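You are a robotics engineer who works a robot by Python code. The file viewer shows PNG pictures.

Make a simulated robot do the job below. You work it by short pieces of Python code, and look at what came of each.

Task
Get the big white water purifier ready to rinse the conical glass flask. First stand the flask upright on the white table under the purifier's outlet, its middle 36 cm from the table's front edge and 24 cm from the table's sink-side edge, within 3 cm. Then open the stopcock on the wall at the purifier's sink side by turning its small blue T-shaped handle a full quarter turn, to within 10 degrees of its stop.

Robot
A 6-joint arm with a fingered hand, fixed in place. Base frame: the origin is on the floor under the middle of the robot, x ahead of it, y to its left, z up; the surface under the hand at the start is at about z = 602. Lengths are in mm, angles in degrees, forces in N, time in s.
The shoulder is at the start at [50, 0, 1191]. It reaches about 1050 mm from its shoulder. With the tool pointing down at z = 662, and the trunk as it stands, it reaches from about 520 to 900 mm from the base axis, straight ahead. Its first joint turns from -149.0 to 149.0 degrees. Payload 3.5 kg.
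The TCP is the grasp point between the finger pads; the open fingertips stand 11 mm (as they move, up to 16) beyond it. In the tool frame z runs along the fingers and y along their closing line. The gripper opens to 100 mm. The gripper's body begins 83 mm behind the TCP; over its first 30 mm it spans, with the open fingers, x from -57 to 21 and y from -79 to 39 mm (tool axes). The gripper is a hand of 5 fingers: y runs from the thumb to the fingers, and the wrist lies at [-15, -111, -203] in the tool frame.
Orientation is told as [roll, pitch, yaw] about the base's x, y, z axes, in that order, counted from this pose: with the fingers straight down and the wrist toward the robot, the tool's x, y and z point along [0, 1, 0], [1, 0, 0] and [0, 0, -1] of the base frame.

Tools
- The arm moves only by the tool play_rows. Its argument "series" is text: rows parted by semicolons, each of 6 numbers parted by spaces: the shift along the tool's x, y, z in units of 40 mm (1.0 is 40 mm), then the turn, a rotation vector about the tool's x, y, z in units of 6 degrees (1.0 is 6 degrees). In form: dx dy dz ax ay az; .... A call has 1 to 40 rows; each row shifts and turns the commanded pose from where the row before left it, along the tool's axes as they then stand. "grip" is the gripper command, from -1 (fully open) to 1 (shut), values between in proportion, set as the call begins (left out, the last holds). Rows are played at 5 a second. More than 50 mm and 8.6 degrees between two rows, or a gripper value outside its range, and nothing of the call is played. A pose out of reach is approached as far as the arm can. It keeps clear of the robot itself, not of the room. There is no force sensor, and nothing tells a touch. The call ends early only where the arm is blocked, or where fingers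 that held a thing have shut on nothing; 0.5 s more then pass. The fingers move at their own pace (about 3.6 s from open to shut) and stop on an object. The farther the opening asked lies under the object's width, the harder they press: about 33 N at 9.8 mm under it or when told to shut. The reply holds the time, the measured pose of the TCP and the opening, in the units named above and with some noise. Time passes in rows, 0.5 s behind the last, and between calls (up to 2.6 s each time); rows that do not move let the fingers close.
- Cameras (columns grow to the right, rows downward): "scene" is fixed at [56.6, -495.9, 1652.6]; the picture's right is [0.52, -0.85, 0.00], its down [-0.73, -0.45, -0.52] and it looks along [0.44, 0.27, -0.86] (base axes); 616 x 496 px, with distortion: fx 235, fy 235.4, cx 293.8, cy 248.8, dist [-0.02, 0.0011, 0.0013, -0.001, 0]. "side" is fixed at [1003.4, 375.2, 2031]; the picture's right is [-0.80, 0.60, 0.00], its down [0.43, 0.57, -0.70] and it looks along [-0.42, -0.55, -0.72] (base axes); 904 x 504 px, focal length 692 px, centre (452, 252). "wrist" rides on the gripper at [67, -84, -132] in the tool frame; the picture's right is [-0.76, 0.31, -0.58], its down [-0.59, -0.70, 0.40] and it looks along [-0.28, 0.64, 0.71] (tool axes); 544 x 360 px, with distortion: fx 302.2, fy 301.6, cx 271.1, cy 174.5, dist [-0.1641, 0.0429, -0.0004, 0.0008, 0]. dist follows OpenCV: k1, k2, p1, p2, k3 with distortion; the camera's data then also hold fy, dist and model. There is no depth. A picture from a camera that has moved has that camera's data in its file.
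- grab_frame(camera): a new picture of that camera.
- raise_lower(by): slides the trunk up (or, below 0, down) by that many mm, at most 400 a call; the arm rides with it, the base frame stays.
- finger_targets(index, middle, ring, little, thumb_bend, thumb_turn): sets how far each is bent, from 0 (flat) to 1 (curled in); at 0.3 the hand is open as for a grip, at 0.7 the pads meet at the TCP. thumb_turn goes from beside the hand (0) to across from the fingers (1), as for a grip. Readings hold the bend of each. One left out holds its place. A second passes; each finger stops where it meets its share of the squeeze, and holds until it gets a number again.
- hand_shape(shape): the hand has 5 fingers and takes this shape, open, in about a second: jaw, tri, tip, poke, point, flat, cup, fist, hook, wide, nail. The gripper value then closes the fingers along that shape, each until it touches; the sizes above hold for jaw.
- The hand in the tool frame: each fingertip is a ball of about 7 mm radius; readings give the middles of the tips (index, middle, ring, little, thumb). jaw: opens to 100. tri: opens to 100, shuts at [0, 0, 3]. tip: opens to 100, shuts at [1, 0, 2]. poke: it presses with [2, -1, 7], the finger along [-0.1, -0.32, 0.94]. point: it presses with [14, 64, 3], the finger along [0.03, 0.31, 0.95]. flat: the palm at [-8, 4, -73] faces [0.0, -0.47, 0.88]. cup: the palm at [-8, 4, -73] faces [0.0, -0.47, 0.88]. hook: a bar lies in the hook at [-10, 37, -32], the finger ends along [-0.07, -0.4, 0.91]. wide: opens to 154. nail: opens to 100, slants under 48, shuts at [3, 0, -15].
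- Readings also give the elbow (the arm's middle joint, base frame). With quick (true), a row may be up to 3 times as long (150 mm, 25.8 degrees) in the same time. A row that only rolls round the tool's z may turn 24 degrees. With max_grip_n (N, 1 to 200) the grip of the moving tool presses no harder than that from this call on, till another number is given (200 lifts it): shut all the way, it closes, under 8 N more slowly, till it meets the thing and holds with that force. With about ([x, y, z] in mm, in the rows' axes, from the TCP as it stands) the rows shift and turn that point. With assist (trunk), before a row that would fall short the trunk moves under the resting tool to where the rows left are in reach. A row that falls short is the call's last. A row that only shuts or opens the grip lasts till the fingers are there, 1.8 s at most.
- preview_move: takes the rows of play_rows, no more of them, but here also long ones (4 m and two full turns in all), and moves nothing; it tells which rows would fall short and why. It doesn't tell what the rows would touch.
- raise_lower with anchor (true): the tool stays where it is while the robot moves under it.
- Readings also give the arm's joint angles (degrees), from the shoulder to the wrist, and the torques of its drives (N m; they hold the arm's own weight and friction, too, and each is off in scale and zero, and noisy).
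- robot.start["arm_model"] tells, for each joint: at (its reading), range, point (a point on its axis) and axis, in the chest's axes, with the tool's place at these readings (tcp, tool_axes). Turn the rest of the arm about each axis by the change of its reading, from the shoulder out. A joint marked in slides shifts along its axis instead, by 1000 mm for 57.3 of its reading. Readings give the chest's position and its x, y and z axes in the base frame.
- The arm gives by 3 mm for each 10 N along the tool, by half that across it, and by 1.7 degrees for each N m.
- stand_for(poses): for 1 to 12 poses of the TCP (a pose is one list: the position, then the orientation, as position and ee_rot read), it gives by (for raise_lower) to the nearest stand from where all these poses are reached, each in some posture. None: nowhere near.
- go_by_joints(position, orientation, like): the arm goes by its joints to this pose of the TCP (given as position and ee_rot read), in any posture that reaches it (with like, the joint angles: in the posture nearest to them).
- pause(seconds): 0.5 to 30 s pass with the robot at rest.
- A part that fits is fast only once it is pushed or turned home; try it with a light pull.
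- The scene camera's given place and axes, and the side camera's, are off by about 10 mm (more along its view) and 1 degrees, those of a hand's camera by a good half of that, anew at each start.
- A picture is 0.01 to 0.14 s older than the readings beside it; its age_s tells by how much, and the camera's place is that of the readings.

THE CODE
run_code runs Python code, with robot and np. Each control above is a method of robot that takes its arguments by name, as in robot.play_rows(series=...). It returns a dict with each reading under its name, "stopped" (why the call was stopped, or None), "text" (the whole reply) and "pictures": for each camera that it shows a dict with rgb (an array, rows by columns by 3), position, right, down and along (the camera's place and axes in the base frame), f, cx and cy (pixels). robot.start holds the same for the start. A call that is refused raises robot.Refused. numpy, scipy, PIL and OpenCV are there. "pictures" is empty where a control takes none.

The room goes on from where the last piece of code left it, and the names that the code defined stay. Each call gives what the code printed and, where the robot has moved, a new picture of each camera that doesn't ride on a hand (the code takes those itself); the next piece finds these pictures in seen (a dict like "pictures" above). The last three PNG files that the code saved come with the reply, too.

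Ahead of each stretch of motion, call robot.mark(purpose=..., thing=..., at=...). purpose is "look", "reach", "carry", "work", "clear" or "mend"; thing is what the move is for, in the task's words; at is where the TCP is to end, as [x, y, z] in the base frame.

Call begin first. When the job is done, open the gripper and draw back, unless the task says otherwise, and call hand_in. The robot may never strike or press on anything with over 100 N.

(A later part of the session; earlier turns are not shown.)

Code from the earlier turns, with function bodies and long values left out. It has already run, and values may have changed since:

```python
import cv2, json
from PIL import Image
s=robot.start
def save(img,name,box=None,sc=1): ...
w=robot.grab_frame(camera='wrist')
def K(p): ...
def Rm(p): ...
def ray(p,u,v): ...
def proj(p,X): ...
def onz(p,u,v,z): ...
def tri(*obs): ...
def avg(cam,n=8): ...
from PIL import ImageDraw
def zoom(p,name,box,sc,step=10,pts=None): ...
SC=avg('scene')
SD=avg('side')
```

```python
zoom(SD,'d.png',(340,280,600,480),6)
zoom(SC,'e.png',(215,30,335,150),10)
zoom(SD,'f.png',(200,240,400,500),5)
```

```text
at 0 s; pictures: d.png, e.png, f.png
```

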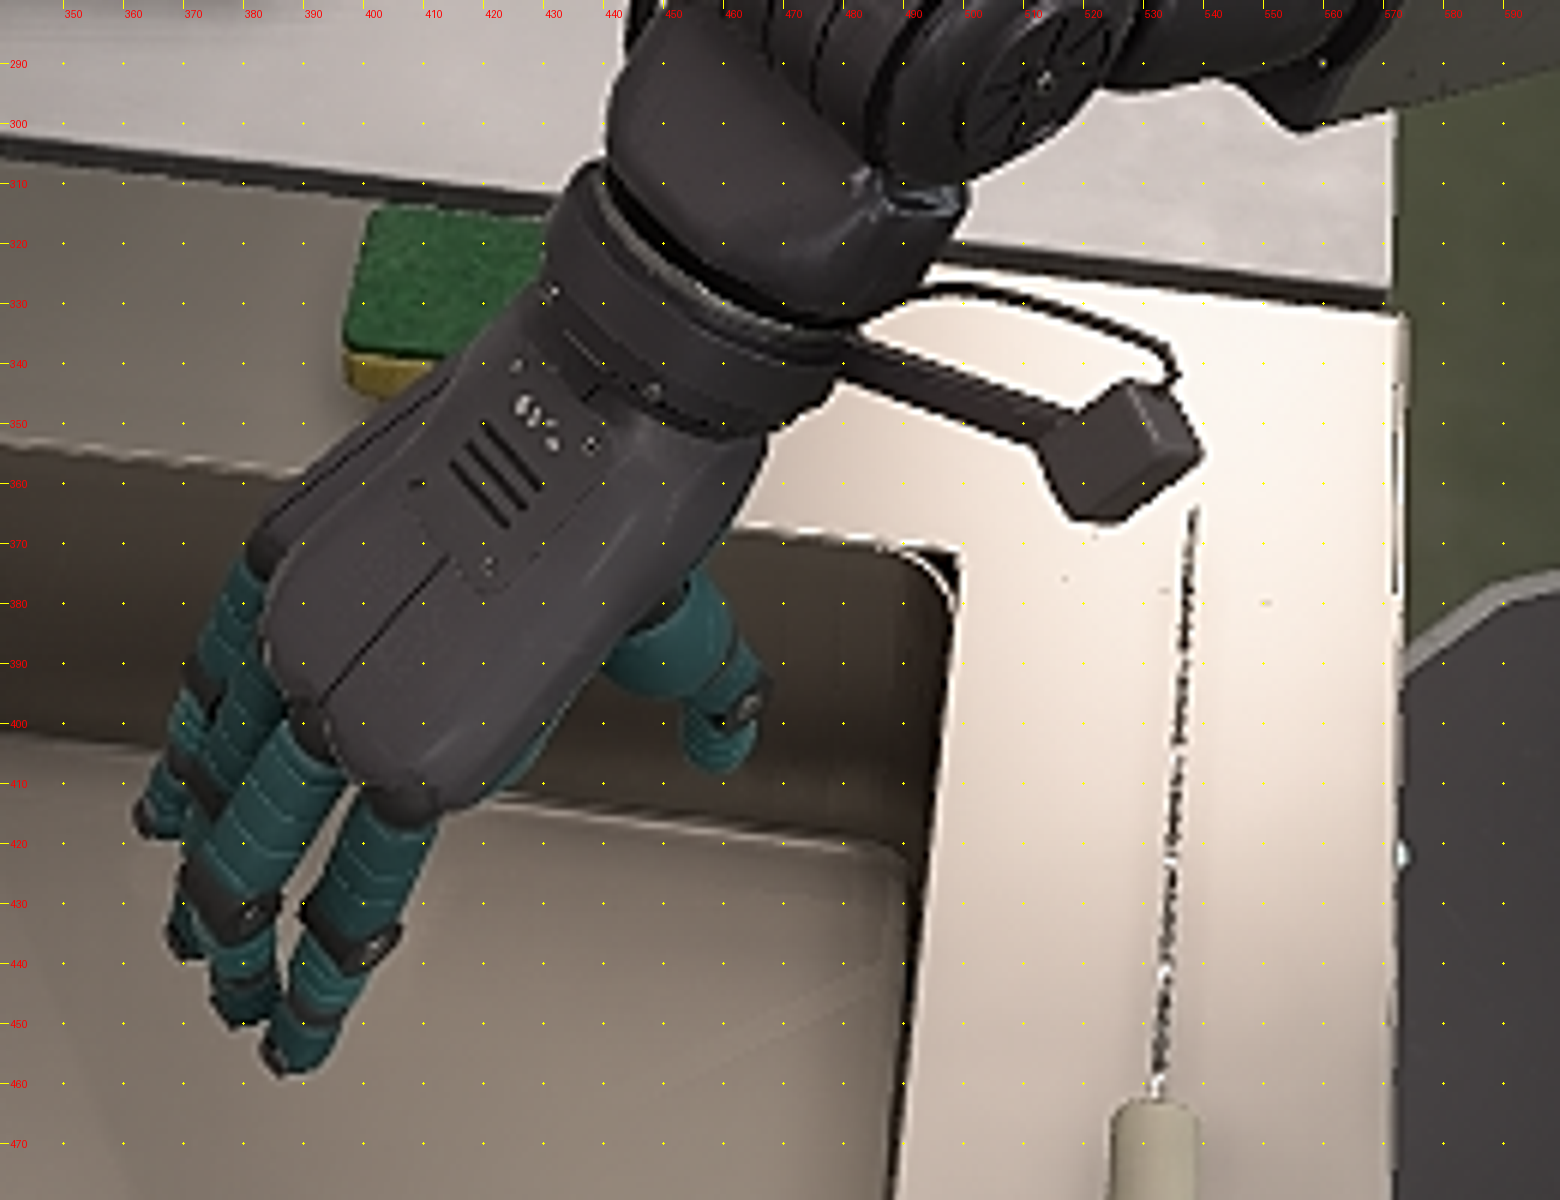

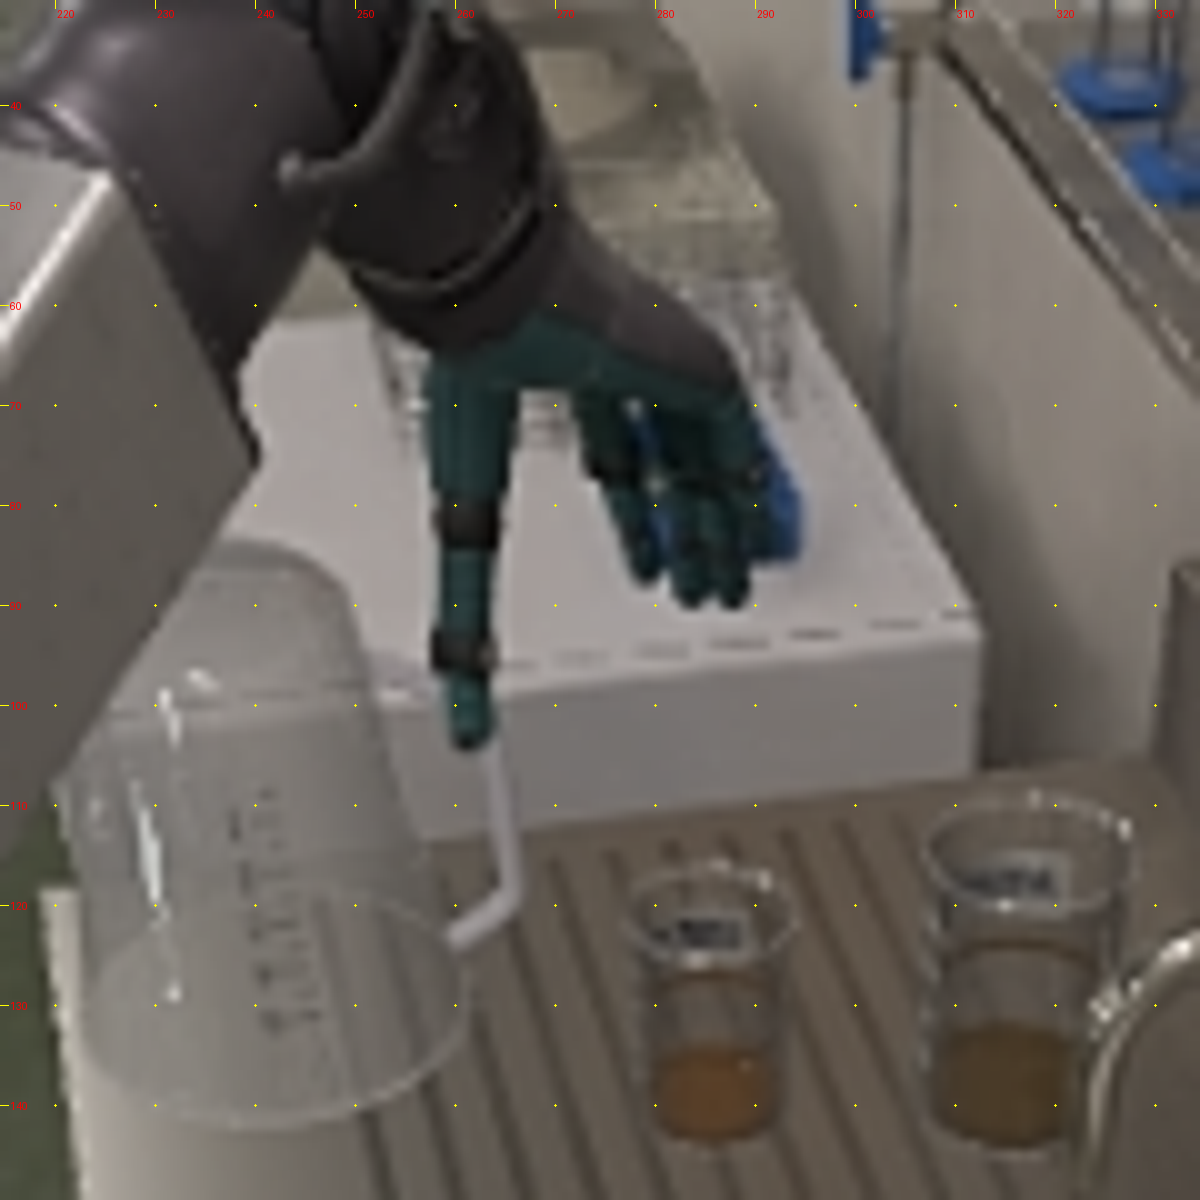

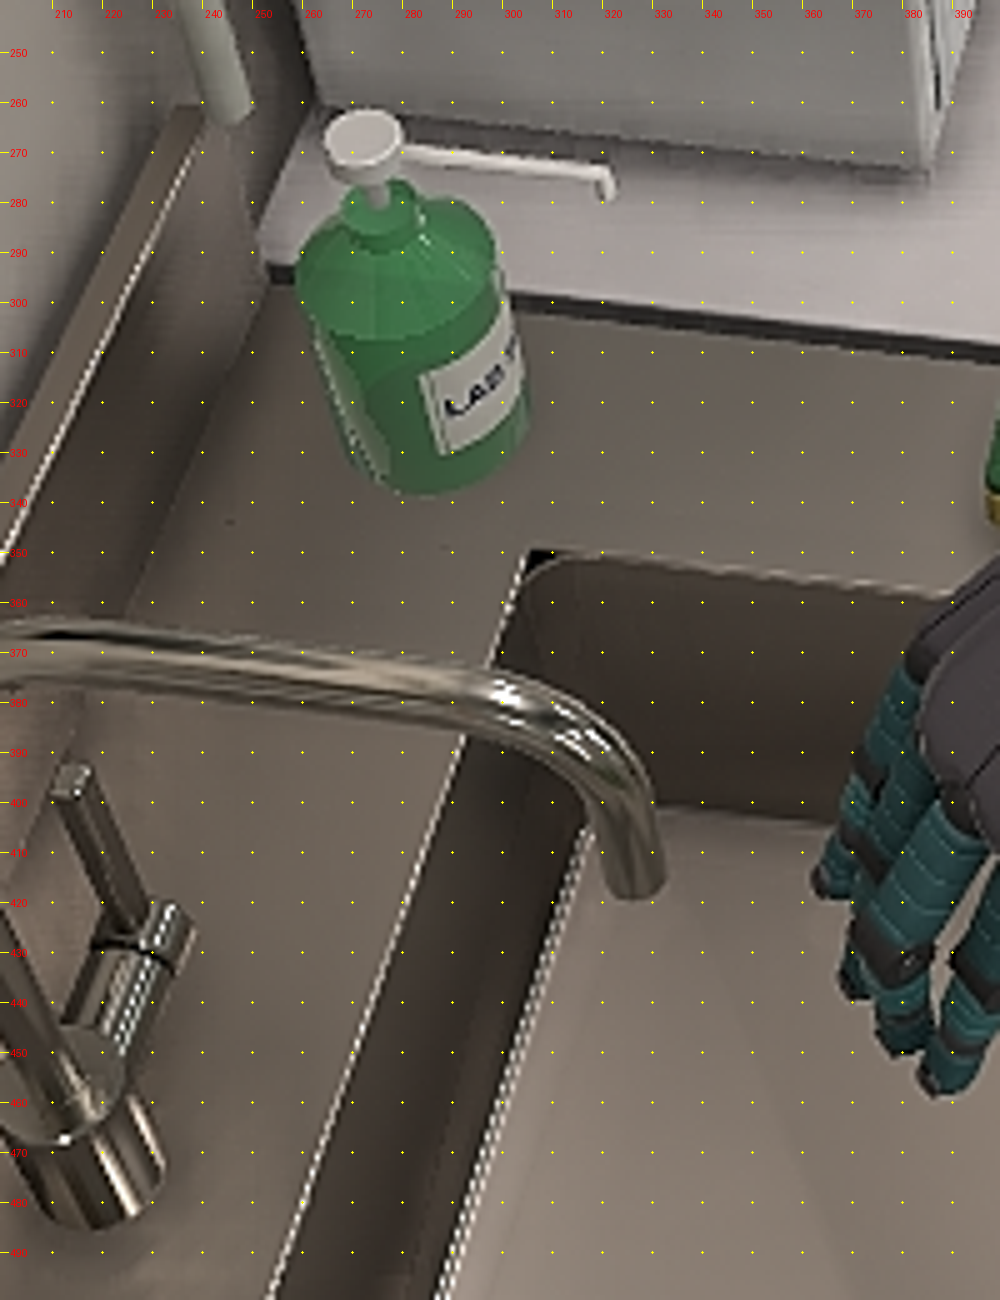

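```python
from scipy.spatial.transform import Rotation as Ro
from scipy.optimize import least_squares
R0=np.array([[0,1,0],[1,0,0],[0,0,-1.]]).T
def Rtool(e): return Ro.from_euler('xyz',e,degrees=True).as_matrix()@R0
def eul(R): return Ro.from_matrix(R@R0.T).as_euler('xyz',degrees=True)
def tips(r): return np.array(r['position'])+np.array(r['fingertips'])@Rtool(r['ee_rot']).T
W0=avg('wrist')
T=tips(s)
print(proj(SC,T).round(1),proj(SD,T).round(1),proj(W0,T).round(1))
C={'tabcorner':((243.3,301.8),(571.3,327.8)),
'sinkcorner':((242.4,298.6),(573,332)),
'basinFR':((276.3,261.3),(499.3,371)),
'basinBR':((371.8,241),(305,349.3)),
'soaptop':((409.8,222.5),(272.2,267)),
'soaptip':((382.7,231),(320.8,278.8)),
'brush':((256.8,267),(538.4,364)),
'brushH':((247.8,220),(531.8,464.5)),
'purFL':((435,212),(369,98)),
'purBL':((557,188.5),(217,84)),
'purFR':((552,384),(398,20.5)),
'panTL':((436,222.3),(372.3,95.5)),
'panBL':((421.4,239),(375,122.5)),
'panTR':((535,369.2),(398.2,28)),
'lever':((378.2,173),(213.7,395.5)),
'spout':((323.6,149),(326.5,416)),
'flasktop':((303.4,395.4),(525,180)),
'flaskbot':((301.9,395.2),(520.6,218.5)),
}
for k,(a,b) in C.items(): print(k,tri((SC,*a),(SD,*b)))
zoom(W0,'a.png',(0,0,544,360),3,step=20,pts=proj(W0,T))
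```

```text
[[283.1  89.7]
 [287.4  91.9]
 [291.3  92. ]
 [294.6  87.2]
 [266.3 105.8]] [[400.6 456.6]
 [392.  449.1]
 [384.6 438.2]
 [379.2 419.3]
 [468.8 406.4]] [[293.  161.1]
 [308.  176.1]
 [328.  187.6]
 [364.7 193.9]
 [234.7 337.1]]
tabcorner (array([ 209.3, -206.1,  815. ]), [18.3, 18.3])
sinkcorner (array([ 216.1, -195.5,  816.3]), [17.2, 17.2])
basinFR (array([ 411.7, -214.2,  813.7]), [16.9, 16.9])
basinBR (array([ 712.2, -507.2,  809.6]), [17.3, 17.3])
soaptop (array([ 712.6, -591.4,  997.2]), [14.3, 14.3])
soaptip (array([ 642.5, -522.4,  977.3]), [14.1, 14.1])
brush (array([ 343.4, -170.2,  832.2]), [17.0, 17.0])
brushH (array([506.1,  -6.2, 840.1]), [19.0, 19.0])
purFL (array([ 461. , -583.3, 1302.9]), [9.8, 9.8])
purBL (array([ 669. , -794.1, 1304.7]), [8.8, 8.8])
purFR (array([ 248.6, -803.4, 1296.6]), [10.5, 10.5])
panTL (array([ 445.9, -594.6, 1295.2]), [11.3, 11.3])
panBL (array([ 445.7, -593.7, 1235.3]), [11.3, 11.3])
panTR (array([ 260.1, -785.9, 1290.5]), [10.5, 10.5])
lever (array([ 928.7, -399. ,  971. ]), [14.6, 14.6])
spout (array([ 810.3, -183.6, 1075.6]), [12.8, 12.8])
flasktop (array([  70.7, -535.8,  945.6]), [16.9, 16.9])
flaskbot (array([  70. , -537.4,  816.1]), [17.8, 17.8])
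at 0 s; pictures: a.png
```

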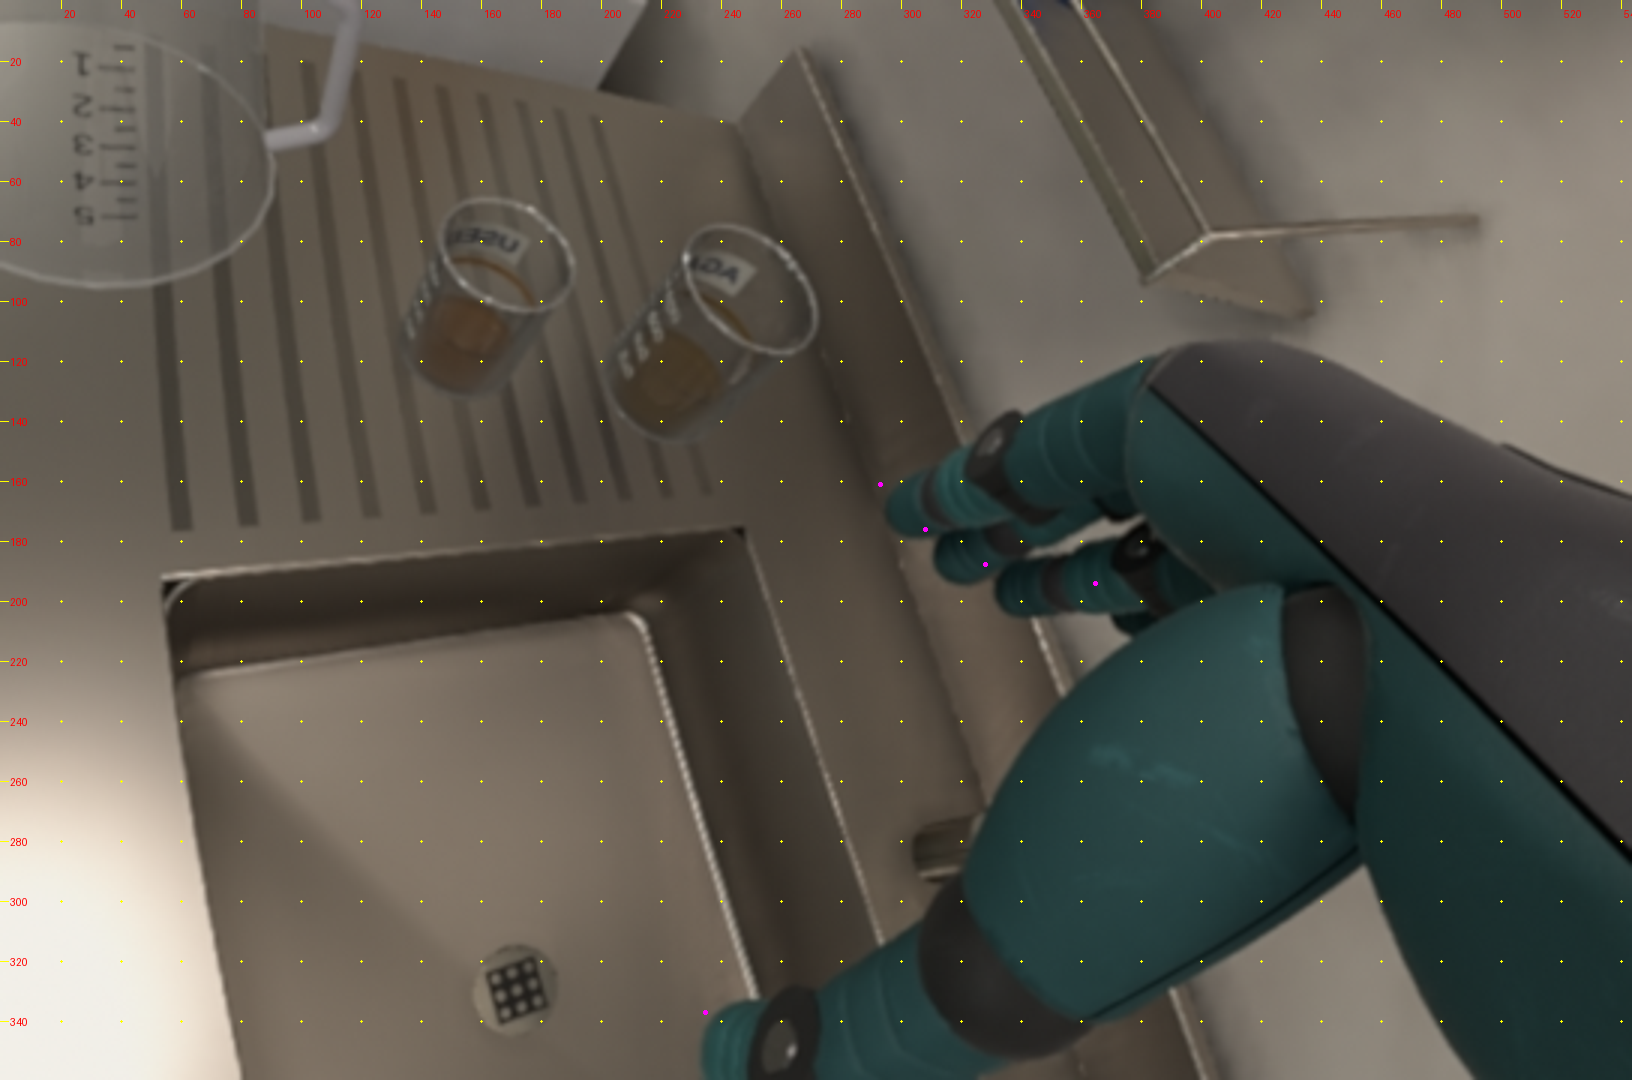

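```python
def corr(p,d):
    q=dict(p); R=Rm(p); q['position']=np.array(p['position'],float)+R@d[:3]
    R2=R@Ro.from_rotvec(np.radians(d[3:])).as_matrix()
    q['right'],q['down'],q['along']=R2.T; return q
FR={'SC':(SC,0),'SD':(SD,1),'W0':(W0,2)}
OBS=[]  # frame, point, u,v, sigma
for k,(a,b) in C.items():
    sg=1.5 if k.startswith('pur') or k in('brushH','spout') else .6
    OBS+= [('SC',k,*a,sg),('SD',k,*b,sg)]
OBS+=[('SC','basinFL',253.8,163.8,.6),('W0','basinFL',53.3,192.5,.7),('SC','basinBL',329,152.5,.6),('W0','basinBL',247.8,175,.7),
('SC','drain',304.6,223,.6),('W0','drain',171.8,329.4,.6),('SC','bk1',285.8,120.8,.7),('W0','bk1',169,84.5,1),('SC','bk2',317.3,114.5,.7),('W0','bk2',250,96,1),
('SD','tabback',251.3,291.5,1),('SD','tabfar',576,80,1),('SD','purFLb',385,275,1),('SC','purFLb',367.5,298,2),('SC','purFRb',402,387.5,1.2),('SD','purFRb',408,192,1.5),('SC','tabf2',270.3,495,1)]
CTRL=[] # frame, X, u,v,sig
for i,uv in {0:(279.2,86.2),1:(283.6,88.3),2:(287.8,88.3),4:(261.5,102.2)}.items(): CTRL.append(('SC',T[i],*uv,.7))
for i,uv in {0:(388.2,454),1:(379.5,446),2:(372,434.8),3:(366.3,415),4:(458.5,403.4)}.items(): CTRL.append(('SD',T[i],*uv,1))
for i,uv in {0:(304,169),1:(320,185),2:(340.5,195.5),4:(250,350)}.items(): CTRL.append(('W0',T[i],*uv,2))
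# equalities in room frame (a toward wall, b along the wall to the left, z)
EQ=[(2,['tabcorner','tabback','tabfar','purFLb','purFRb','tabf2'],1),(2,['sinkcorner','basinFR','basinBR','basinFL','basinBL'],1),
(0,['tabcorner','tabfar','tabf2'],1),(1,['tabcorner','tabback'],1),(0,['basinFR','basinFL'],1),(0,['basinBR','basinBL'],1),(1,['basinFR','basinBR'],1),(1,['basinFL','basinBL'],1),
(2,['purFL','purBL','purFR'],2),(0,['purFL','purFR','purFLb','purFRb'],2),(1,['purFL','purBL','purFLb'],2),(1,['purFR','purFRb'],2),(0,['panTL','panBL','panTR'],1),(2,['panTL','panTR'],1),
(0,['flasktop','flaskbot'],1),(1,['flasktop','flaskbot'],1)]
ABS=[('drain',2,603,2)]
INIT={'tabback':[720,-720,820],'tabfar':[-700,-1100,820],'tabf2':[-250,-680,820]}
def Rz(a): return Ro.from_euler('z',a,degrees=True).as_matrix()
def BA(show=True):
    global D,YAW,PT,CAM
    names=sorted({o[1] for o in OBS}); ix={n:i for i,n in enumerate(names)}
    X0=[]
    for n in names:
        ob=[(FR[o[0]][0],o[2],o[3]) for o in OBS if o[1]==n]
        X0.append(INIT[n] if n in INIT else tri(*ob)[0])
    x0=np.r_[np.zeros(18),-45,np.ravel(X0)]
    def f(x,det=False):
        d=x[:18].reshape(3,6);P=x[19:].reshape(-1,3);Q=P@Rz(x[18]);r=[]
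        for fn,(p,ci) in FR.items():
            c=corr(p,d[ci])
            ob=[(P[ix[o[1]]],)+tuple(o[2:])+(o[1],) for o in OBS if o[0]==fn]+[tuple(o[1:])+('ctrl',) for o in CTRL if o[0]==fn]
            if not ob: continue
            e=proj(c,[o[0] for o in ob])-np.array([o[1:3] for o in ob])
            if det: print(fn,[(o[4],ee.round(1).tolist()) for o,ee in zip(ob,e) if np.abs(ee).max()>1.5*o[3]])
            r.append((e/np.array([o[3] for o in ob])[:,None]).ravel())
        for ax,ns,sg in EQ:
            v=Q[[ix[n] for n in ns],ax]; r.append((v-v.mean())/sg)
        for n,ax,val,sg in ABS: r.append([(Q[ix[n],ax]-val)/sg])
        r.append((d/np.array([[10,10,15,1,1,1],[10,10,15,1,1,1],[6,6,8,.6,.6,.6]])).ravel())
        return np.concatenate(r)
    sol=least_squares(f,x0,x_scale='jac'); x=sol.x; f(x,True)
    sd=np.sqrt(np.diag(np.linalg.pinv(sol.jac.T@sol.jac)))
    D=x[:18].reshape(3,6);YAW=x[18];PT={n:x[19:].reshape(-1,3)[i] for n,i in ix.items()}
    CAM={fn:corr(p,D[ci]) for fn,(p,ci) in FR.items()}
    print('cost',sol.cost,len(sol.fun)-len(x),D.round(2),YAW)
    if show:
        for n in names:
            if show is True or n in show: print(n,PT[n].round(1),(PT[n]@Rz(YAW)).round(1),sd[19+3*ix[n]:22+3*ix[n]].round(1))
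np.set_printoptions(suppress=True,linewidth=160)
BA()
```

```text
SC []
SD []
W0 []
cost 9.503526742662892 93 [[ 6.86  2.61 14.1  -0.03  0.41  0.02]
 [ 5.06  2.43  9.35 -0.26  0.58 -0.16]
 [-6.58 -3.45  2.14  0.59 -0.3  -0.01]] -45.09645463111579
basinBL [1129.2  -83.6  804.6] [856.3 740.8 804.6] [3.4 3.3 3.2]
basinBR [ 704.4 -506.5  804.3] [856.  141.4 804.3] [3.6 3.8 3.2]
basinFL [834.8 212.3 804.7] [438.9 741.2 804.7] [2.8 2.8 3.3]
basinFR [ 409.3 -211.8  804.8] [438.9 140.4 804.8] [3.2 3.3 3.2]
bk1 [1096.8  175.9  919. ] [649.7 901.1 919. ] [9.  4.3 8.1]
bk2 [1187.1   35.2  952.3] [813.  865.7 952.3] [8.8 3.4 6.5]
brush [ 341.  -168.   822.5] [359.7 123.  822.5] [3.5 3.6 3.8]
brushH [504.7  -6.5 829.7] [360.9 352.9 829.7] [4.  3.8 7.2]
drain [ 771.7 -145.9  603.3] [648.1 443.6 603.3] [3.5 3.6 2. ]
flaskbot [  68.3 -531.6  808.7] [ 424.7 -326.9  808.7] [5.4 5.5 4.7]
flasktop [  68.6 -531.   937.1] [ 424.6 -326.3  937.1] [5.4 5.5 3.9]
lever [ 919.9 -400.8  961.9] [933.3 368.6 961.9] [3.  3.3 3.2]
panBL [ 437.3 -589.6 1229.7] [ 726.3 -106.5 1229.7] [4.1 4.4 2.6]
panTL [ 436.6 -590.5 1289.2] [ 726.5 -107.6 1289.2] [4.1 4.4 2.6]
panTR [ 254.8 -771.6 1289.3] [ 726.4 -364.2 1289.3] [5.4 5.7 2.9]
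purBL [ 656.5 -787.3 1297.2] [1021.1  -90.8 1297.2] [5.  5.6 3.1]
purFL [ 451.  -580.1 1296.7] [ 729.3  -90.1 1296.7] [4.4 4.6 3. ]
purFLb [ 450.9 -580.5  806. ] [729.4 -90.4 806. ] [4.5 4.8 4. ]
purFR [ 243.4 -787.2 1296.6] [ 729.4 -383.3 1296.6] [5.7 6.  3.2]
purFRb [ 242.9 -787.1  806.2] [ 729.  -383.6  806.2] [5.9 6.2 4.1]
sinkcorner [ 213.9 -192.4  804.8] [287.3  15.7 804.8] [4.2 4.1 3.2]
soaptip [ 634.2 -520.4  970.9] [816.2  81.8 970.9] [3.5 3.9 3.1]
soaptop [ 703.1 -589.2  991.1] [913.6  82.1 991.1] [3.7 4.1 3.1]
spout [ 803.2 -185.8 1064.9] [ 698.6  437.8 1064.9] [2.7 3.6 5.2]
tabback [ 724.6 -721.5  806.1] [1022.6    3.9  806.1] [4.9 5.5 4. ]
tabcorner [ 208.1 -203.   805.8] [290.7   4.1 805.8] [4.2 4.1 3.9]
tabf2 [-164.7 -574.6  806. ] [ 290.8 -522.3  806. ] [6.8 6.7 4.1]
tabfar [-503.4 -912.3  806. ] [  290.8 -1000.6   806. ] [11.9 11.5  4.1]
at 0 s; pictures: none, as the robot has not moved
```

```python
def rm(X): return np.array(X,float)@Rz(YAW)
def bs(Q): return np.array(Q,float)@Rz(YAW).T
def onp(p,u,v,ax,val):
    o,r=ray(p,u,v);o=rm(o);r=rm(r); return (o+r*(val-o[ax])/r[ax]).round(1)
sd_,sc_=CAM['SD'],CAM['SC']
print('box near lower back',onp(sd_,386,132,0,727),'upper',onp(sd_,384,106,0,727),'far top',onp(sd_,392,79.5,0,727))
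print('box front lower',onp(sd_,445.5,137,1,-187))
print('nozzle',onp(sd_,429.3,139.5,1,-237))
print('hose entry',onp(sd_,264.5,203,1,-88))
for A in (1025,1035,1045): print('rosette',A,onp(sd_,214.5,181.5,0,A), 'pipe end',onp(sd_,245.5,262,0,A-12))
print('disp corners')
for uv in [(221,121),(144,250),(135,262),(73,259),(58,48)]:
    print(uv,[onp(sd_,*uv,0,A) for A in (900,920,1040)])
print('scene disp',[ (uv,[onp(sc_,*uv,0,A) for A in (900,920,1040)]) for uv in [(417,53),(480,104),(477,124),(509,120)]])
print('scene pipe',[onp(sc_,*uv,0,1028) for uv in [(468,203),(500,170),(600,55)]])
print('side pipe',[onp(sd_,*uv,0,1028) for uv in [(245.5,262),(211.5,150)]])
zoom(SC,'a.png',(400,0,616,220),6)
zoom(SD,'b.png',(0,0,270,290),5)
zoom(SC,'c.png',(285,10,335,60),20)
```

```text
box near lower back [ 727.  -193.4 1143.4] upper [ 727.  -192.5 1208.9] far top [ 727.  -279.1 1216.8]
box front lower [ 599.5 -187.  1149.1]
nozzle [ 642.2 -237.  1100.7]
hose entry [ 983.6  -88.  1003.2]
rosette 1025 [1025.    10.  1141.8] pipe end [1013.     6.8  910.8]
rosette 1035 [1035.    -6.4 1126.8] pipe end [1023.   -10.   891.4]
rosette 1045 [1045.   -22.8 1111.8] pipe end [1033.   -26.7  872.1]
disp corners
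(221, 121) [array([ 900. ,  146.5, 1393.1]), array([ 920. ,  110.8, 1365.8]), array([1040. , -103.3, 1202.3])]
(144, 250) [array([ 900. ,  418.5, 1388. ]), array([ 920. ,  394.6, 1360.5]), array([1040. ,  251.3, 1195.6])]
(135, 262) [array([ 900. ,  442. , 1390.7]), array([ 920. ,  419.1, 1363.3]), array([1040. ,  281.9, 1199.1])]
(73, 259) [array([ 900. ,  523.6, 1482.1]), array([ 920. ,  504.3, 1458.7]), array([1040. ,  388.3, 1318.3])]
(58, 48) [array([ 900. ,  412.4, 1667.2]), array([ 920. ,  388.2, 1651.8]), array([1040. ,  243.3, 1559.4])]
scene disp [((417, 53), [array([ 900. ,  358.5, 1384.9]), array([ 920. ,  385. , 1374.8]), array([1040. ,  544.4, 1313.8])]), ((480, 104), [array([ 900. ,   95.8, 1385.4]), array([ 920. ,  111.8, 1375.3]), array([1040. ,  208.2, 1314.5])]), ((477, 124), [array([ 900. ,   73.8, 1354.6]), array([ 920. ,   89. , 1343.2]), array([1040. ,  180.1, 1275. ])]), ((509, 120), [array([ 900. ,   18.9, 1395.2]), array([ 920. ,   31.9, 1385.5]), array([1040. ,  109.9, 1327.1])])]
scene pipe [array([1028. ,   36.3, 1112.5]), array([1028. ,   33.2, 1240.6]), array([1028. ,   41. , 1485.2])]
side pipe [array([1028. ,  -18.4,  881.8]), array([1028. ,  -17.8, 1196.8])]
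at 0 s; pictures: a.png, b.png, c.png
```

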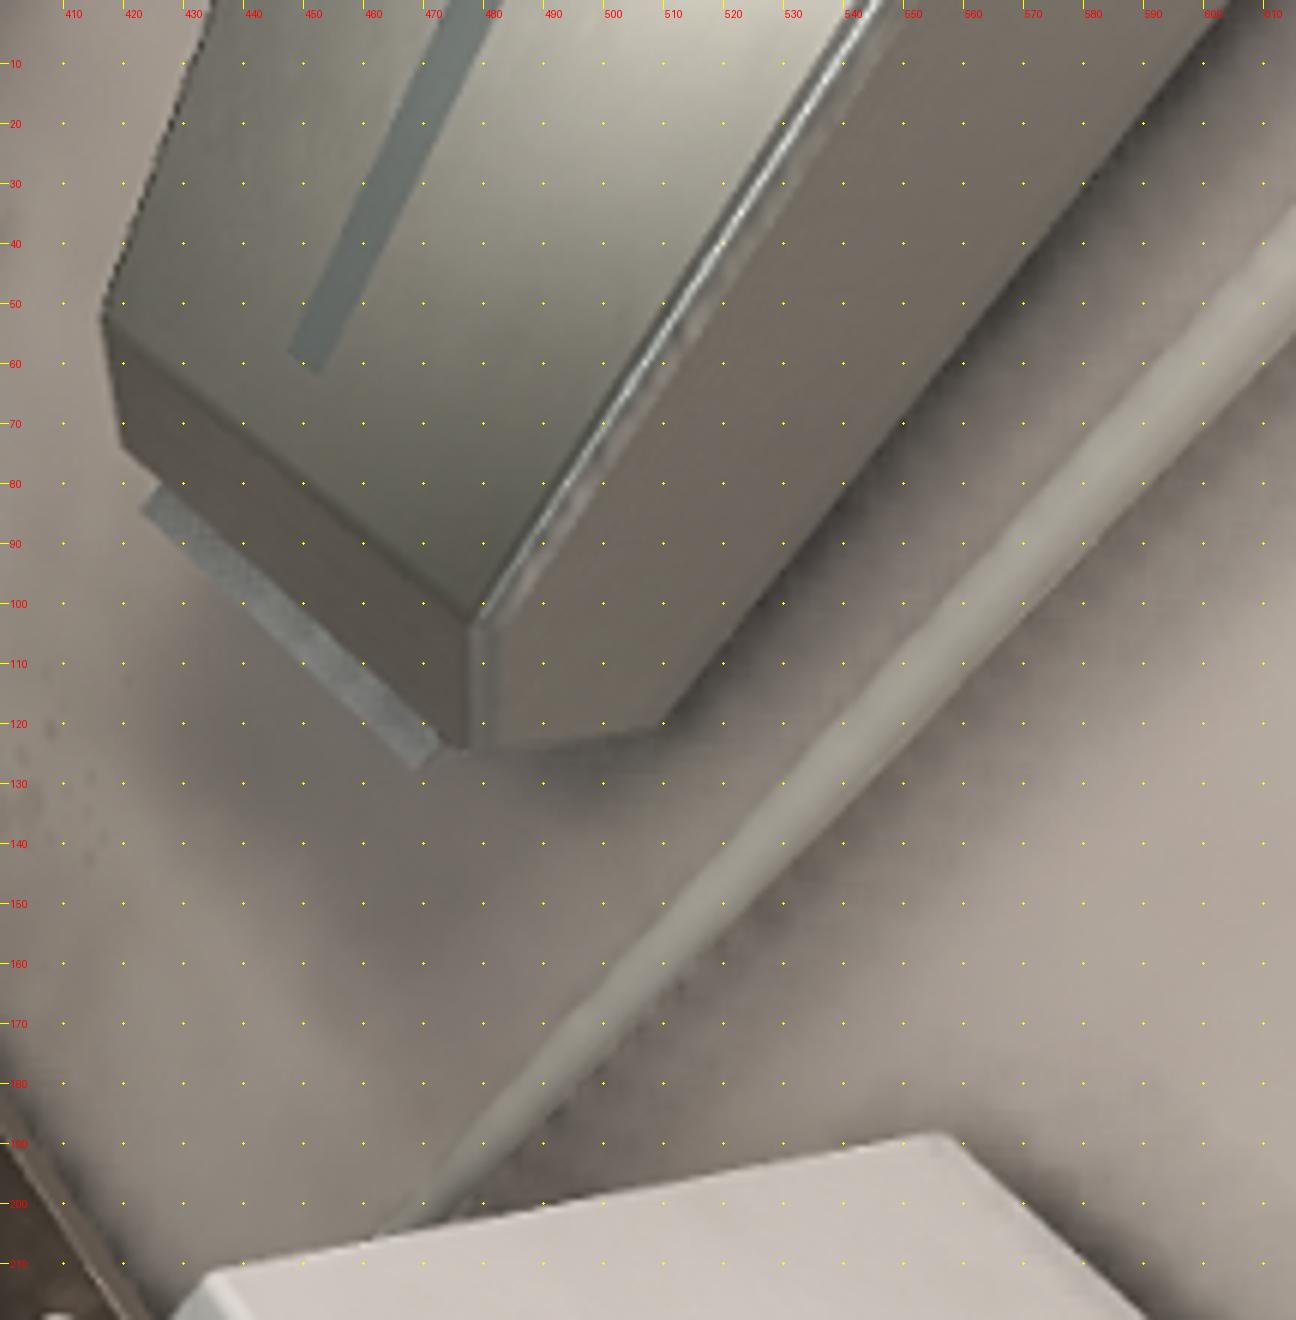

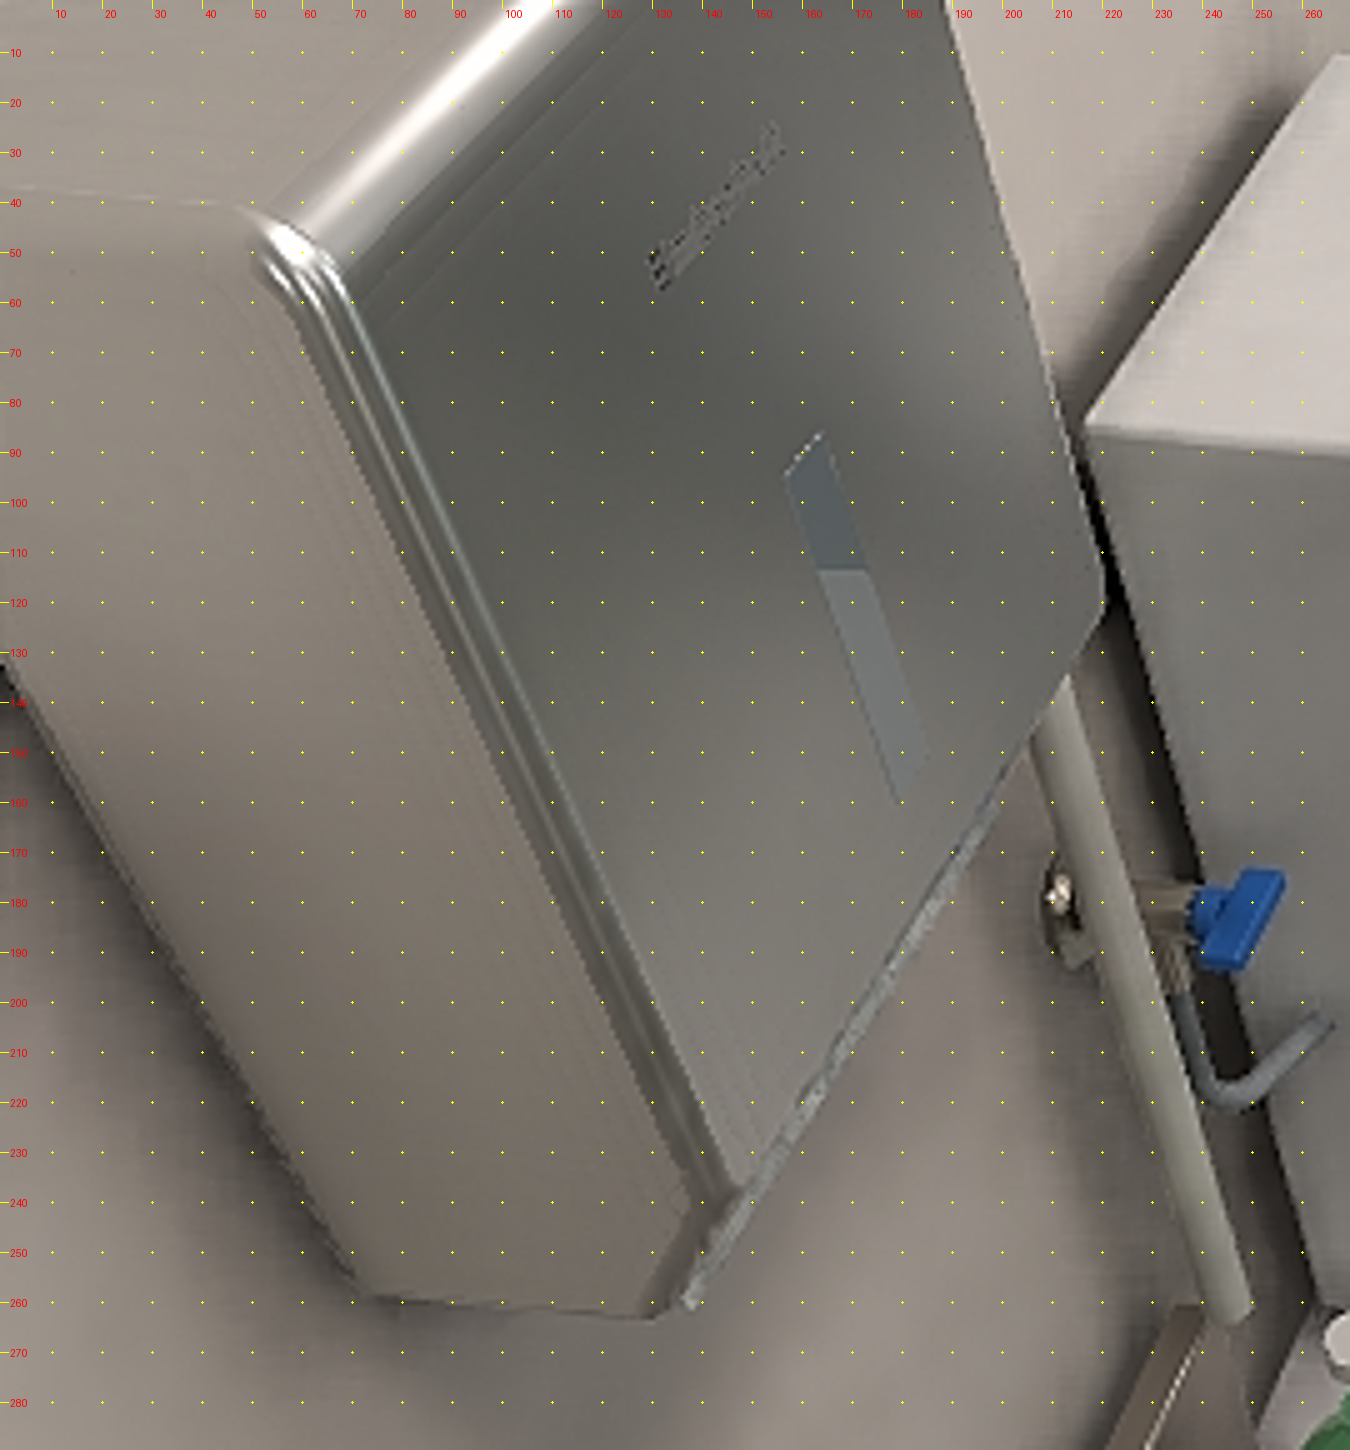

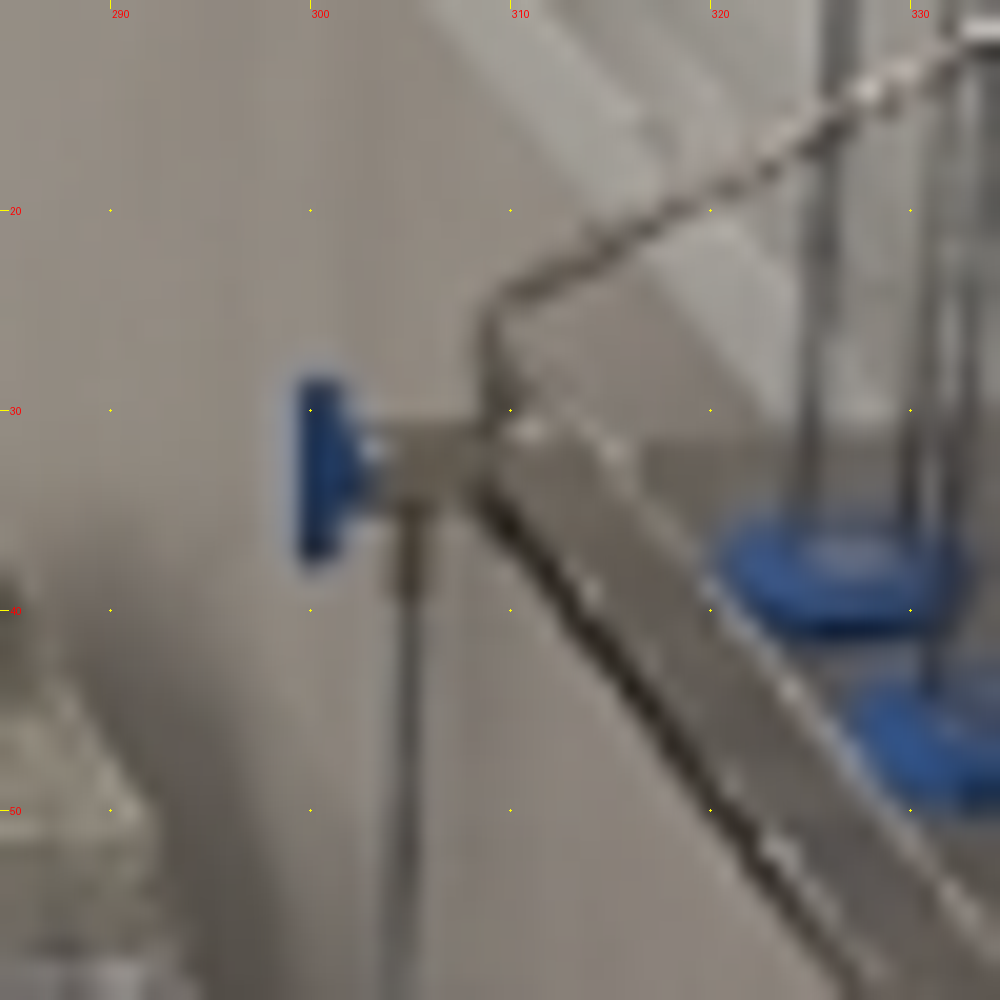

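```python
AM=s['arm_model']; CH=np.array(s['chest position'])
def fk(q,ch=None,full=False):
    ch=CH if ch is None else ch
    R=np.eye(3);t=np.zeros(3);pts=[]
    for i in range(7):
        ax=np.array(AM['axis'][i]);p=np.array(AM['point'][i]);d=q[i]-AM['at'][i]
        if np.linalg.norm(ax)>0:
            ax=ax/np.linalg.norm(ax)
            if AM['slides'][i]: t=t+R@ax*d*1000/57.3
            else:
                Q=Ro.from_rotvec(ax*np.radians(d)).as_matrix(); t=t+R@(p-Q@p);R=R@Q
        pts.append(R@p+t+ch)
    o=(R@np.array(AM['tcp'])+t+ch,R@np.array(AM['tool_axes']).T)
    return o+(pts,) if full else o
def ik(p,R,q0,ch=None):
    idx=[0,1,3,4,5,6]
    def f(x):
        q=np.zeros(7);q[idx]=x;a,B=fk(q,ch)
        return np.r_[a-p,200*Ro.from_matrix(B.T@R).as_rotvec()]
    so=least_squares(f,np.array(q0,float)[idx]);q=np.zeros(7);q[idx]=so.x;return q
def rows(poses,start):
    p,R=start;out=[]
    for p2,R2 in poses:
        d=R.T@(p2-p)/40;a=np.degrees(Ro.from_matrix(R.T@R2).as_rotvec())/6
        assert np.linalg.norm(d)*40<50 and np.linalg.norm(a)*6<8.6,(d,a)
        out.append(' '.join('%.4f'%v for v in np.r_[d,a]));p,R=p2,R2
    return '; '.join(out)
def side_R(h,tilt=0):
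    h,t=np.radians(h),np.radians(tilt)
    z=np.array([np.cos(h)*np.cos(t),np.sin(h)*np.cos(t),-np.sin(t)]);y=np.array([np.sin(h),-np.cos(h),0]);return np.array([np.cross(y,z),y,z]).T
def ease(n): 
    t=np.arange(1,n+1)/n; return (1-np.cos(np.pi*t))/2
def slerp(Ra,Rb,t): return Ra@Ro.from_rotvec(Ro.from_matrix(Ra.T@Rb).as_rotvec()*t).as_matrix()
def line(A,B,n): return [(A[0]+(B[0]-A[0])*t,slerp(A[1],B[1],t)) for t in ease(n)]
def pose(r): return np.array(r['position'],float),Rtool(r['ee_rot'])
# flask profile from side picture
FL=(PT['flasktop']+PT['flaskbot'])/2
for z in range(806,945,10): print(z,proj(sd_,[FL[0],FL[1],z]).round(1), round(((np.r_[FL[:2],z]-sd_['position'])@sd_['along'])/692.4,2))
RG=side_R(-10)
G=np.r_[FL[:2],922.]
PRE=G-RG[:,2]*55+[0,0,60]
q0=np.array(s['joint angles']);q1=ik(PRE,RG,[115,60,0,2,-110,-70,30])
print(q1.round(1),ik(G,RG,q1).round(1),ik(bs([651,-236,922]),RG,q1).round(1))
for t in np.linspace(0,1,11):
    p,R,pts=fk(q0+(q1-q0)*t,full=True);print(round(t,1),p.round(),rm(p).round(),rm(pts[5]).round())
for uv in [(248,173.3),(256,173.8),(248.3,191.5),(239.7,191),(241,181.5)]: print(uv,onp(sd_,*uv,2,1125))
```

```text
806 [[520.7 219.4]] 2.55
816 [[521.  216.5]] 2.54
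826 [[521.3 213.6]] 2.53
836 [[521.6 210.7]] 2.52
846 [[521.9 207.8]] 2.51
856 [[522.3 204.8]] 2.5
866 [[522.6 201.9]] 2.49
876 [[522.9 198.9]] 2.48
886 [[523.3 195.8]] 2.47
896 [[523.6 192.8]] 2.46
906 [[524.  189.7]] 2.45
916 [[524.3 186.6]] 2.44
926 [[524.7 183.5]] 2.43
936 [[525.  180.3]] 2.42
[ 119.9   62.7    0.     0.5 -261.9  -74.9  -28.4] [ 112.8   55.9    0.     1.5 -255.8  -70.2  -36.6] [  82.7   59.8    0.     4.8 -234.9  -45.5  -45. ]
0.0 [ 752.    2. 1240.] [ 529.  535. 1240.] [ 462.  445. 1443.]
0.1 [ 696. -240. 1189.] [ 662.  324. 1189.] [ 541.  352. 1385.]
0.2 [ 568. -433. 1186.] [ 708.   96. 1186.] [ 595.  241. 1328.]
0.3 [ 413. -551. 1220.] [ 682.  -96. 1220.] [ 620.  121. 1273.]
0.4 [ 277. -600. 1271.] [ 621. -227. 1271.] [ 615.   -1. 1220.]
0.5 [ 186. -605. 1314.] [ 560. -295. 1314.] [ 581. -115. 1170.]
0.6 [ 140. -596. 1328.] [ 521. -322. 1328.] [ 521. -215. 1122.]
0.7 [ 119. -591. 1298.] [ 503. -332. 1298.] [ 441. -295. 1078.]
0.8 [ 100. -588. 1223.] [ 487. -344. 1223.] [ 348. -351. 1037.]
0.9 [  65. -571. 1111.] [ 451. -357. 1111.] [ 248. -380. 1000.]
1.0 [  14. -522.  982.] [ 380. -358.  982.] [ 150. -384.  967.]
(248, 173.3) [ 979.3  -42.2 1125. ]
(256, 173.8) [ 963.  -43. 1125.]
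(248.3, 191.5) [ 960.2   10.8 1125. ]
(239.7, 191) [ 977.3   11.8 1125. ]
(241, 181.5) [ 984.5  -15.9 1125. ]
at 0 s; pictures: none, as the robot has not moved
```

```python
BOX={'pur':([727,-386,806],[1023,-87,1299]),'blue':([597,-283,1143],[727,-188,1218]),'noz':([632,-248,1092],[662,-226,1143]),
'top':([288,-1000,700],[1040,1200,806]),'tap':([685,422,1060],[945,452,1150]),'tapstem':([915,360,806],[960,462,1150]),'soap':([872,42,806],[954,122,955]),'pump':([811,66,955],[930,98,993]),
'disp':([915,105,1305],[1040,392,1660]),'pipe':([993,8,920],[1017,32,2000]),'wall':([1039,-2000,0],[1200,2000,2500])}
HS=[([6,56,0],9),([-11,57,4],9),([-28,58,0],9),([-43,54,-21],9),([0,-58,3],10),([0,-48,-45],14),([10,45,-55],14),([-45,40,-60],14),([-15,10,-85],40),([-15,-25,-100],42),([-15,-65,-140],45),([-15,-111,-203],62),([70,-92,-141],24)]
def clear(poses,q,HS=HS,show=False):
    best={}
    for i,(p,R) in enumerate(poses):
        q=ik(p,R,q);pts=fk(q,full=True)[2]
        S=[(p+R@np.array(c),r) for c,r in HS]+[(pts[5]+(pts[1]-pts[5])*t,62) for t in (.1,.2,.3,.4,.5)]
        for k,(lo,hi) in BOX.items():
            for j,(c,r) in enumerate(S):
                c=rm(c);d=np.linalg.norm(c-np.clip(c,lo,hi))-r
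                if d<best.get(k,(1e9,))[0]: best[k]=(round(d),i,j)
        if show: print(i,rm(p).round(),q.round(1))
    return {k:v for k,v in best.items() if v[0]<150}
RG=side_R(-8)
G=np.r_[FL[:2],920.]
PRE=G-RG[:,2]*60+[0,0,45]
q1=ik(PRE,RG,[115,60,0,2,100,-70,-30]);print(q1.round(1))
N=26;PA=[]
for t in ease(N):
    w=np.full(7,t); w[3]=min(1,1-(1-t)**3); w[1]=t**1.5
    p,R=fk(q0+(q1-q0)*w); PA.append((p+(pose(s)[0]-fk(q0)[0])*(1-t),R))
print(clear(PA,q0,show=True))
print([round(np.linalg.norm(a[0]-b[0])) for a,b in zip(PA,PA[1:])])
```

```text
[120.5  61.6   0.    1.6  97.  -77.3 -29.2]
0 [ 530.  529. 1239.] [  1.7 113.2   0.    9.1   1.2 -76.2  -1.2]
1 [ 535.  518. 1237.] [  3.  113.1   0.    8.9   2.2 -76.2  -1.6]
2 [ 544.  500. 1232.] [  5.1 112.9   0.    8.5   4.  -76.2  -2.1]
3 [ 554.  475. 1225.] [  8.1 112.5   0.    7.9   6.4 -76.3  -2.8]
4 [ 567.  443. 1215.] [ 11.8 111.8   0.    7.3   9.4 -76.3  -3.6]
5 [ 579.  407. 1203.] [ 16.3 110.9   0.    6.6  12.9 -76.3  -4.7]
6 [ 592.  365. 1189.] [ 21.4 109.6   0.    5.9  17.1 -76.4  -5.9]
7 [ 603.  320. 1173.] [ 27.1 108.    0.    5.2  21.6 -76.5  -7.2]
8 [ 611.  271. 1156.] [ 33.3 106.    0.    4.5  26.6 -76.5  -8.7]
9 [ 618.  219. 1139.] [ 39.8 103.7   0.    3.9  31.9 -76.6 -10.2]
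10 [ 620.  166. 1122.] [ 46.7 101.1   0.    3.4  37.4 -76.7 -11.9]
11 [ 620.  111. 1106.] [ 53.8  98.1   0.    2.9  43.1 -76.7 -13.5]
12 [ 615.   56. 1090.] [ 61.   94.9   0.    2.5  48.9 -76.8 -15.2]
13 [ 606.    1. 1075.] [ 68.2  91.5   0.    2.2  54.7 -76.9 -16.9]
14 [ 593.  -54. 1061.] [ 75.2  88.    0.    2.   60.4 -76.9 -18.5]
15 [ 576. -106. 1048.] [ 82.1  84.4   0.    1.8  66.  -77.  -20.1]
16 [ 555. -155. 1035.] [ 88.7  80.8   0.    1.7  71.3 -77.1 -21.7]
17 [ 530. -200. 1023.] [ 94.8  77.4   0.    1.6  76.2 -77.1 -23.1]
18 [ 504. -240. 1012.] [100.5  74.1   0.    1.6  80.8 -77.2 -24.4]
19 [ 476. -275. 1001.] [105.6  71.    0.    1.6  84.9 -77.2 -25.6]
20 [ 450. -303.  991.] [110.   68.3   0.    1.6  88.5 -77.2 -26.7]
21 [ 426. -326.  982.] [113.7  66.    0.    1.6  91.5 -77.3 -27.6]
22 [ 405. -343.  975.] [116.7  64.1   0.    1.6  93.9 -77.3 -28.2]
23 [ 390. -354.  969.] [118.8  62.7   0.    1.6  95.6 -77.3 -28.8]
24 [ 380. -361.  966.] [120.1  61.9   0.    1.6  96.7 -77.3 -29.1]
25 [ 377. -363.  965.] [120.5  61.6   0.    1.6  97.  -77.3 -29.2]
{'pur': (62, 13, 7), 'blue': (22, 14, 9), 'noz': (30, 15, 8), 'top': (100, 25, 7), 'tap': (52, 6, 1), 'pump': (148, 12, 2)}
[13, 21, 28, 35, 41, 46, 50, 52, 55, 56, 57, 58, 58, 57, 57, 55, 53, 50, 45, 40, 34, 27, 20, 12, 4]
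at 0 s; pictures: none, as the robot has not moved
```

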